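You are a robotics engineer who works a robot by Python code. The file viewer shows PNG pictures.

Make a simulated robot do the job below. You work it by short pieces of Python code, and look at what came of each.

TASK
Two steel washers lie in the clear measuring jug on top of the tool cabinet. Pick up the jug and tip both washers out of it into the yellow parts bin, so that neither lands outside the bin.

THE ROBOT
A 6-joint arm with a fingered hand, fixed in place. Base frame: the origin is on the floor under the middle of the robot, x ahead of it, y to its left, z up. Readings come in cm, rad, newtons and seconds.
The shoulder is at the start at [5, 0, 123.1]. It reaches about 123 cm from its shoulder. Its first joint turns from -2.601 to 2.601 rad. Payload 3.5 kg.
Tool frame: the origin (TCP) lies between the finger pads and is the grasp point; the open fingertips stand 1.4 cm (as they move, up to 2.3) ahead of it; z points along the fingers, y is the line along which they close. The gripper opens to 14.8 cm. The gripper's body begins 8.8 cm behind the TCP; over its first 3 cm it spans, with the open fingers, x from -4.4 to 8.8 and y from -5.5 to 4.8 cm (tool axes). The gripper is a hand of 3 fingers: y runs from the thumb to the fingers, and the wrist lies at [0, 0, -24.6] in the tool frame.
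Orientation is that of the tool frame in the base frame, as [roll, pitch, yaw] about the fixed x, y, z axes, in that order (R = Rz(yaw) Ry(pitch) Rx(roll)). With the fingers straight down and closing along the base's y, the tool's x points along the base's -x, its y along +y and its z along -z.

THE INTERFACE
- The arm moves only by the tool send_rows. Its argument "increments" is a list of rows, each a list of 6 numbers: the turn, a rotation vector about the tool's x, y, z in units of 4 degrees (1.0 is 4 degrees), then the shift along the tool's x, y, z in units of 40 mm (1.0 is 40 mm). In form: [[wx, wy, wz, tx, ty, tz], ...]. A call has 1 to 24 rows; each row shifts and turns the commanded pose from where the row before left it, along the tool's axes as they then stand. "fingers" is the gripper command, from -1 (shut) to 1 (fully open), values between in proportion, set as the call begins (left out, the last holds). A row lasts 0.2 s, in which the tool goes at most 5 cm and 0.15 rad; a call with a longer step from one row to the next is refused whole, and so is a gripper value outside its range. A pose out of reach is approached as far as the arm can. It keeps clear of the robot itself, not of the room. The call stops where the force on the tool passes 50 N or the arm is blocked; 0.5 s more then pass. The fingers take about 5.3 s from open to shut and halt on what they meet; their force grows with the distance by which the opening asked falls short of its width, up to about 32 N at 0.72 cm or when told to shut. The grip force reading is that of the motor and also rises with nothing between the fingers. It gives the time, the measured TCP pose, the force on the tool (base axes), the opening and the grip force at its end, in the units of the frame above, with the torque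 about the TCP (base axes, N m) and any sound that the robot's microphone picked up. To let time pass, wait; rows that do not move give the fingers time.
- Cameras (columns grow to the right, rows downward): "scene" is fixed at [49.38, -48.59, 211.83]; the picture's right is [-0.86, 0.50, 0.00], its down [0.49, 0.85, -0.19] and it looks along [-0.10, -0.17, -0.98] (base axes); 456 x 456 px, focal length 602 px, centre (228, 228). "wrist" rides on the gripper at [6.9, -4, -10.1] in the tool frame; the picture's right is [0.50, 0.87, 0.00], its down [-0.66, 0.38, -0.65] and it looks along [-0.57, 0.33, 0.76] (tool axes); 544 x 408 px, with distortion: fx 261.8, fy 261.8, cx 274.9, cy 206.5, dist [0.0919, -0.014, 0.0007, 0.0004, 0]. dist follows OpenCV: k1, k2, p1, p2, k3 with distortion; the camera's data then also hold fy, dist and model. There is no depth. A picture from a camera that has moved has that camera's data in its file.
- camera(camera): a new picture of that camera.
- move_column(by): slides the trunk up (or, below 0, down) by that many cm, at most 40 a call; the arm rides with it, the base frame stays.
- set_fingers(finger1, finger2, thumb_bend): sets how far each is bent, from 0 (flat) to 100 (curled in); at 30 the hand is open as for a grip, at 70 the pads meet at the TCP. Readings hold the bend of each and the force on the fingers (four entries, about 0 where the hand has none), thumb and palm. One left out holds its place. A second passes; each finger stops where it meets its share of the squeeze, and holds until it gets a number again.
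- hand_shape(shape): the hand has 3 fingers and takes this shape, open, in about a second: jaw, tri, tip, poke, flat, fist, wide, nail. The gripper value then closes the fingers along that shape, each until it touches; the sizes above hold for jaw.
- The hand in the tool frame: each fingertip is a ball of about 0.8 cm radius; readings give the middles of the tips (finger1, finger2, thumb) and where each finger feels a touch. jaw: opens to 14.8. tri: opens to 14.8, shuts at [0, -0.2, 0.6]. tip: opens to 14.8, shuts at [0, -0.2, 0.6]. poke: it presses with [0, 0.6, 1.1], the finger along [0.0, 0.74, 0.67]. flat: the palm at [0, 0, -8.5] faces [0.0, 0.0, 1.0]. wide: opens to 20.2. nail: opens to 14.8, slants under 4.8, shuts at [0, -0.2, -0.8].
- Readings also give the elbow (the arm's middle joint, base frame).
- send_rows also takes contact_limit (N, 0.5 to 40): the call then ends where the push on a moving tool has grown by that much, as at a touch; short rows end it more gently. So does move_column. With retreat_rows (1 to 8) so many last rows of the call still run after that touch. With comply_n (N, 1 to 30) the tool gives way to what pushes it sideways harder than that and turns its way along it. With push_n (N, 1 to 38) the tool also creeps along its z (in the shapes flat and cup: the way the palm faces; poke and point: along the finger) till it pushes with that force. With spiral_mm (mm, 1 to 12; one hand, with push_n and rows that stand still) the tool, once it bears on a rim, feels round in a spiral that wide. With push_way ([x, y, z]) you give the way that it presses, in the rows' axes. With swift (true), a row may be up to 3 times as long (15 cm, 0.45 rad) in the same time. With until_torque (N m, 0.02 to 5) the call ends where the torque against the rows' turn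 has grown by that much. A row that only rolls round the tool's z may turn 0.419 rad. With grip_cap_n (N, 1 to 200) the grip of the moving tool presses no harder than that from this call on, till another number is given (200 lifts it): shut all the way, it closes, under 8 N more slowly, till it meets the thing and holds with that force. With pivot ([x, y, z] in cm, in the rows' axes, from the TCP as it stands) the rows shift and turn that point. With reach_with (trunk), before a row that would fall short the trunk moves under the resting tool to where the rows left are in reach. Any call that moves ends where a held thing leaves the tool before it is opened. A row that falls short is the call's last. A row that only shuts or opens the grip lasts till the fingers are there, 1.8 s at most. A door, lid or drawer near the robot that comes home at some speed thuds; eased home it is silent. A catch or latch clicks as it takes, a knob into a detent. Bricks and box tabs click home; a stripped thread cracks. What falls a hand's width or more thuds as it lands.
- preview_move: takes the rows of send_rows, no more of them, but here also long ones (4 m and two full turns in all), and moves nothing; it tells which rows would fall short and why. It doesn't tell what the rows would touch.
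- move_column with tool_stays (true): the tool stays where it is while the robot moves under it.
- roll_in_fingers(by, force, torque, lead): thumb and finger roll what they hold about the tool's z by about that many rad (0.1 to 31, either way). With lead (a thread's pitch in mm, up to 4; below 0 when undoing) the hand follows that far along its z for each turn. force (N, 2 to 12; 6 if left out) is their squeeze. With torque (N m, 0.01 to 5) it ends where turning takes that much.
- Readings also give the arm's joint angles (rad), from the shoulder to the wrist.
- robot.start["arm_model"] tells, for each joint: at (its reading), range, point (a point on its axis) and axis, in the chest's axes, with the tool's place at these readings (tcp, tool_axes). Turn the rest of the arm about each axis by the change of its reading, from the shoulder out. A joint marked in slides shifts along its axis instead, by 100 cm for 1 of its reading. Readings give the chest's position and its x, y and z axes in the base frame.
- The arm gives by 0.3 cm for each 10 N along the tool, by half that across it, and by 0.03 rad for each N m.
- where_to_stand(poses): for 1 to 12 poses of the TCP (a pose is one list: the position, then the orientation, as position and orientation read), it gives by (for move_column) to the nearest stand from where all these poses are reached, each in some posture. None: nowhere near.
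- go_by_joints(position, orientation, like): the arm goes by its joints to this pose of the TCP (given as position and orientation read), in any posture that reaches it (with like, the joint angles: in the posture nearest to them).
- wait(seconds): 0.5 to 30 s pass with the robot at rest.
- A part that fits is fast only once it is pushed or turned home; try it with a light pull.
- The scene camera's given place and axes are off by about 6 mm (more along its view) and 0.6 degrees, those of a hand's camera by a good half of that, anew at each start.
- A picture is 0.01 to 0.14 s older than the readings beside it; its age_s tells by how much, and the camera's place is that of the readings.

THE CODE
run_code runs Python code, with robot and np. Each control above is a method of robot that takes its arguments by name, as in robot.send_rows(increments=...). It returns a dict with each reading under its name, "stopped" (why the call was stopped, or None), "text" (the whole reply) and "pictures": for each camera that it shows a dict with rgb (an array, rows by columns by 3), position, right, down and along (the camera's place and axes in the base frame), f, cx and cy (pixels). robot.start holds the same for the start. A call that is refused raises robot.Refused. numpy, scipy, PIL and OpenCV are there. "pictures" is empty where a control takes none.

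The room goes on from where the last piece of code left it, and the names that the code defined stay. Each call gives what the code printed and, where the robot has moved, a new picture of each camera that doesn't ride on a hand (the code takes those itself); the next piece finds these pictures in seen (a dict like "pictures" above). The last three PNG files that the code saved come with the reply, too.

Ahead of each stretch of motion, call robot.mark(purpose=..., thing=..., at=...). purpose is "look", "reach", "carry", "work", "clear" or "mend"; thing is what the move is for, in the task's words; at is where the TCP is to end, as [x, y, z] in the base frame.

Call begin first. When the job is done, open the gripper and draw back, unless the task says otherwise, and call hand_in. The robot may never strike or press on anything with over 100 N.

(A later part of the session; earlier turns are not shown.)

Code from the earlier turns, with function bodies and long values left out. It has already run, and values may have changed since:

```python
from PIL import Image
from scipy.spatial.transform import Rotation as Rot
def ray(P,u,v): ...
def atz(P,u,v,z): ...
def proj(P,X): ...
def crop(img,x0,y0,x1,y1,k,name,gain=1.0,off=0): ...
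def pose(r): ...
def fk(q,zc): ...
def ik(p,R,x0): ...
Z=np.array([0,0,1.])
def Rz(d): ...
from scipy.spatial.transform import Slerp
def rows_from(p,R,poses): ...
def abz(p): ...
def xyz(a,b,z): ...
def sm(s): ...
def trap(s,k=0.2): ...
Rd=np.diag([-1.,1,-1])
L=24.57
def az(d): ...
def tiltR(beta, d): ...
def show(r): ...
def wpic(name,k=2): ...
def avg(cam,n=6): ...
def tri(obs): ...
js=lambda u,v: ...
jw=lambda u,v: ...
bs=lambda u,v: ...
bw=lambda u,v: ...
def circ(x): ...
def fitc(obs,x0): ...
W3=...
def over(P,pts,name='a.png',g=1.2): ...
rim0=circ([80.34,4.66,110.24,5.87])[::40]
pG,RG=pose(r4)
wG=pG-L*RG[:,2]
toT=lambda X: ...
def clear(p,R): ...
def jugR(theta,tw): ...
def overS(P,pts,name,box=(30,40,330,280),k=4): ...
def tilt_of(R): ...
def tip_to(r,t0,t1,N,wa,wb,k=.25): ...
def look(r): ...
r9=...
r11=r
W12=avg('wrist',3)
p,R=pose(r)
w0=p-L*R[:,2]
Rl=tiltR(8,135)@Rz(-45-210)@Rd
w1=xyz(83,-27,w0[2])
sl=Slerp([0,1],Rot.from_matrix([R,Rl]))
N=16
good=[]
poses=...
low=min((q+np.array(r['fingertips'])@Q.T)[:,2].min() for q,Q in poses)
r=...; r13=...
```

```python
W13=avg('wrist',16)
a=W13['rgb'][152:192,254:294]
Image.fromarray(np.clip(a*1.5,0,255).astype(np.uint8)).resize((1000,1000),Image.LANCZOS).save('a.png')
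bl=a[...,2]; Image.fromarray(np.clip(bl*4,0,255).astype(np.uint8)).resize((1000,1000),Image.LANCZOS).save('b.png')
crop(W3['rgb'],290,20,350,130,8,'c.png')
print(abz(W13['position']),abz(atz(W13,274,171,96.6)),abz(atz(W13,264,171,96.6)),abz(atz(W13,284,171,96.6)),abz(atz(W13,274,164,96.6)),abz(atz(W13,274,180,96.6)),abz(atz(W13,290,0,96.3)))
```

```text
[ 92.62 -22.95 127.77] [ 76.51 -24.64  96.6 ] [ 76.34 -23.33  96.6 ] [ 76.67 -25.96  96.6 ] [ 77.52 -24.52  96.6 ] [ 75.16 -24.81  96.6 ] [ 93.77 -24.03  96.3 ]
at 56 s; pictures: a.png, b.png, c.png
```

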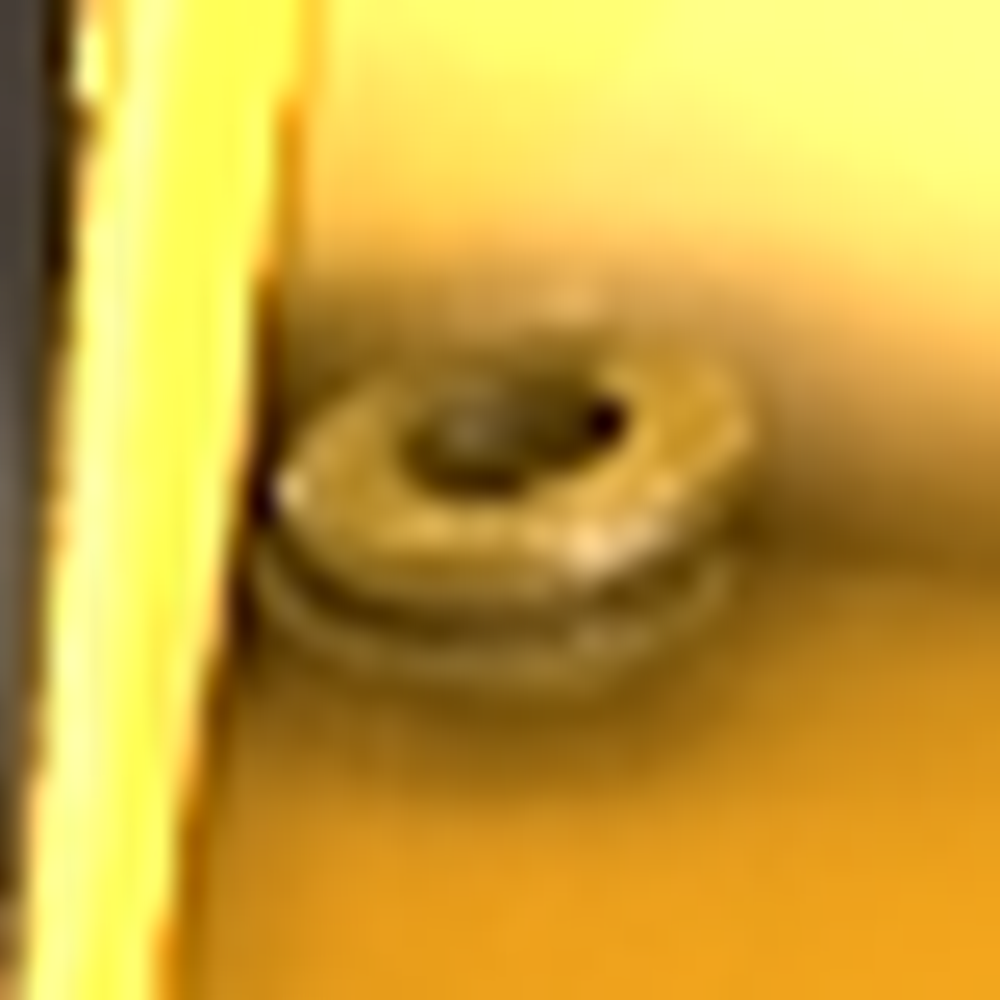

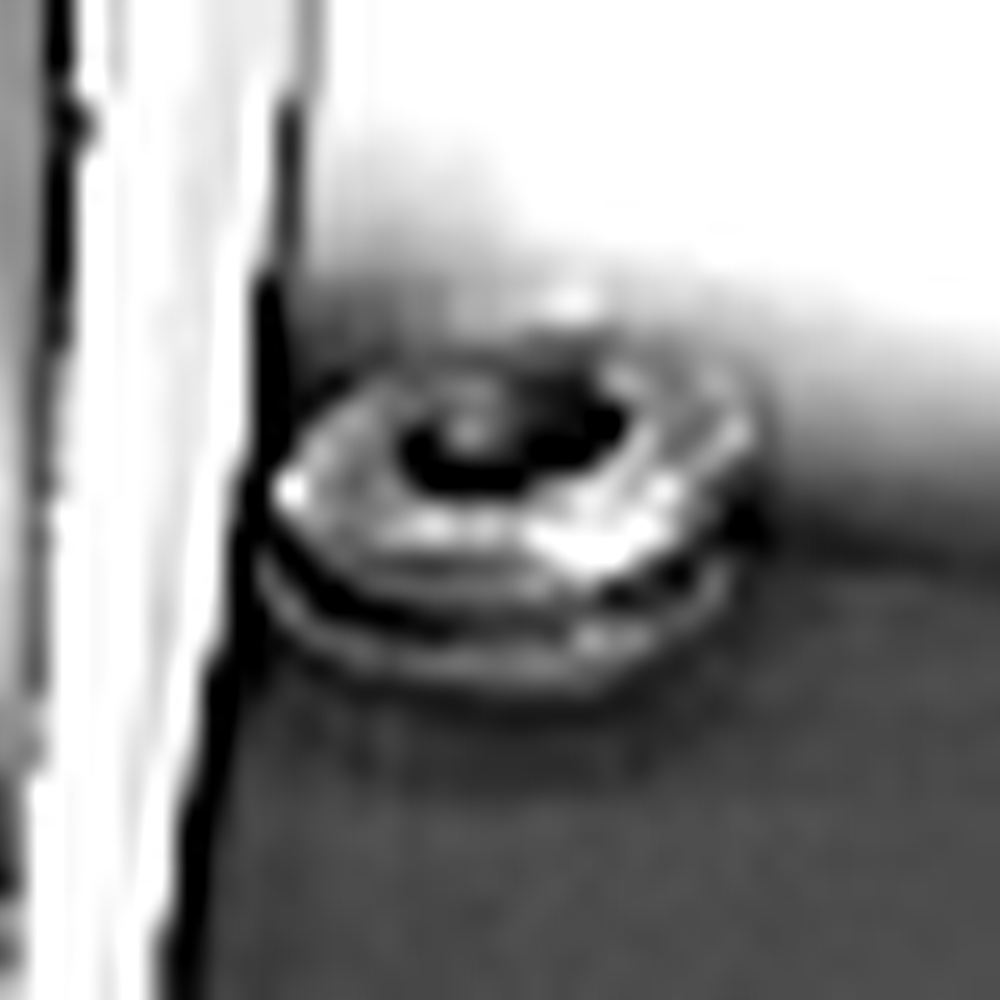

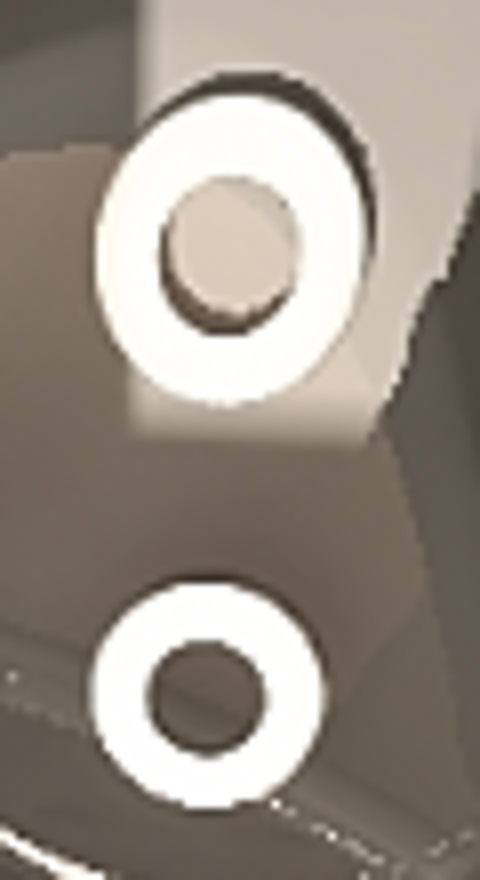

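```python
p,R=pose(r13)
robot.mark(purpose='clear',thing='yellow parts bin',at=[float(v) for v in p+3.9*Z])
r=robot.move_column(by=3.9); show(r)
W14=avg('wrist',12); u,v=proj(W14,atz(W13,274,172,97.3))[0].astype(int)
Image.fromarray(np.clip(W14['rgb'][v-20:v+20,u-20:u+20]*1.5,0,255).astype(np.uint8)).resize((800,800),Image.LANCZOS).save('a.png')
S14=avg('scene',4); crop(S14['rgb'],0,0,456,456,2,'b.png')
```

```text
clock: 57.2
position: [43.92, -77.45, 120.84]
orientation: [-3.088, -0.083, -1.187]
contact_force: [-0.1, 0.1, 0.2]
torque: [-0.02, 0.0, -0.01]
finger_gap: 14.78
gripper_force: 0.1
shape: jaw
bend: [29.0, 30.0, 30.0]
finger forces: [0.1, 0.1, 0.0, 0.0, 0.0, 0.1]
fingertips: [[7.13, 4.1, 0.63], [-7.08, 4.08, 0.57], [-0.05, -8.2, 0.59]]
joint angles: [1.117, 0.0, 0.185, 0.22, 0.047, -1.484, 1.637]
elbow: [37.68, -67.1, 145.72]
trunk travel left (down, up): [-96.8, 0.2]
chest position: [-0.04, 0.07, 145.55]
chest axes: [[1.0, 0.0, 0.0001], [0.0, 1.0, 0.0], [-0.0001, 0.0, 1.0]]
abz [ 85.82 -23.71 120.84] wrist [ 83.43 -24.13 145.29]
at 57 s; pictures: scene, a.png, b.png
```

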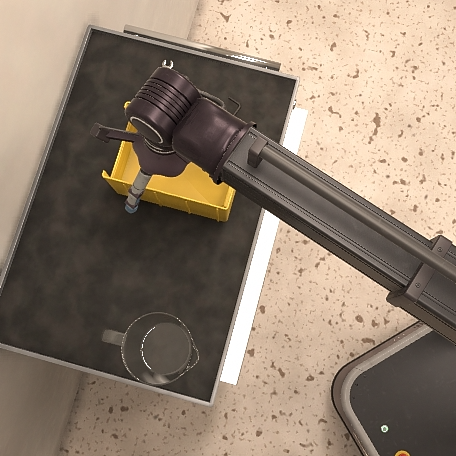

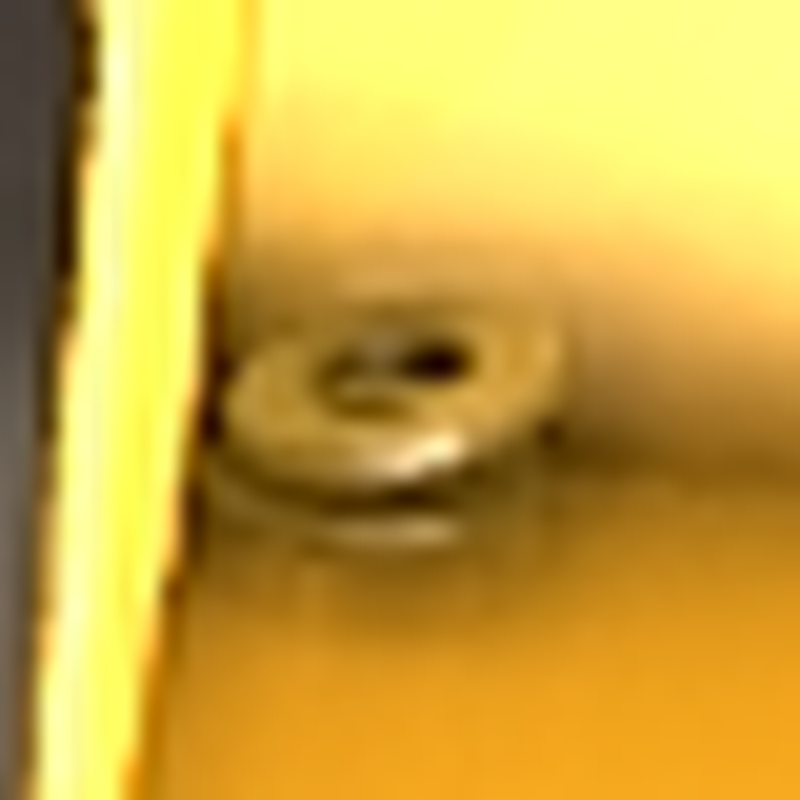

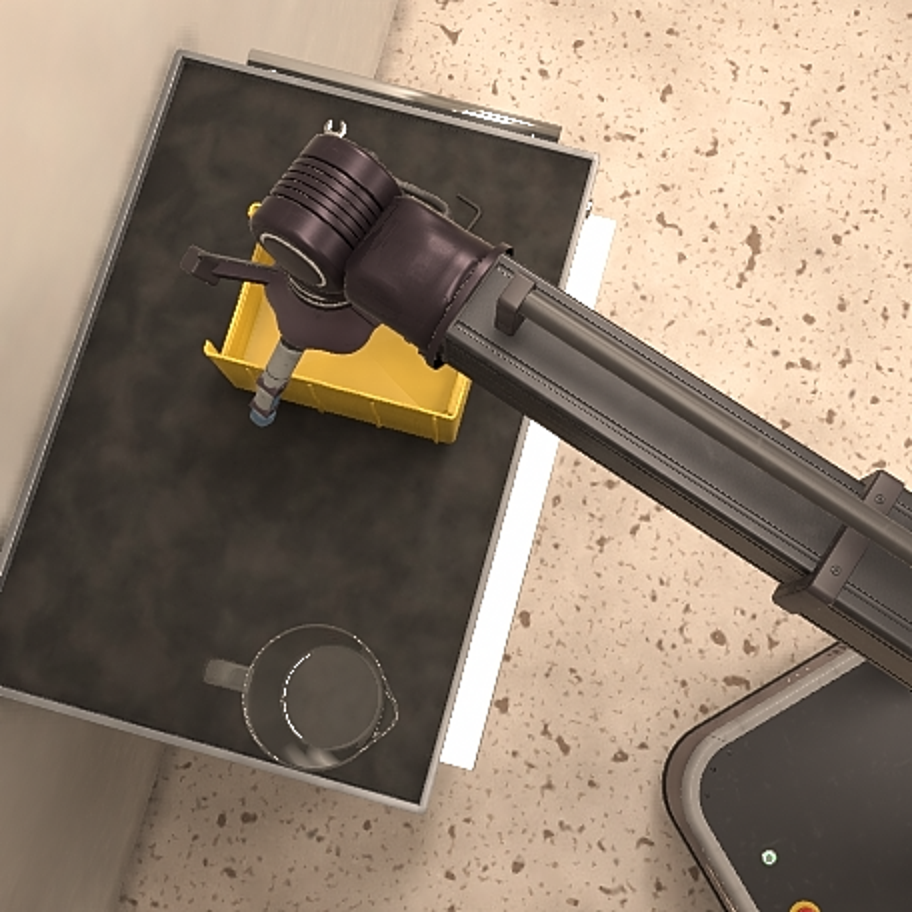

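Request:
hand_in()

```text
Handed in.
```

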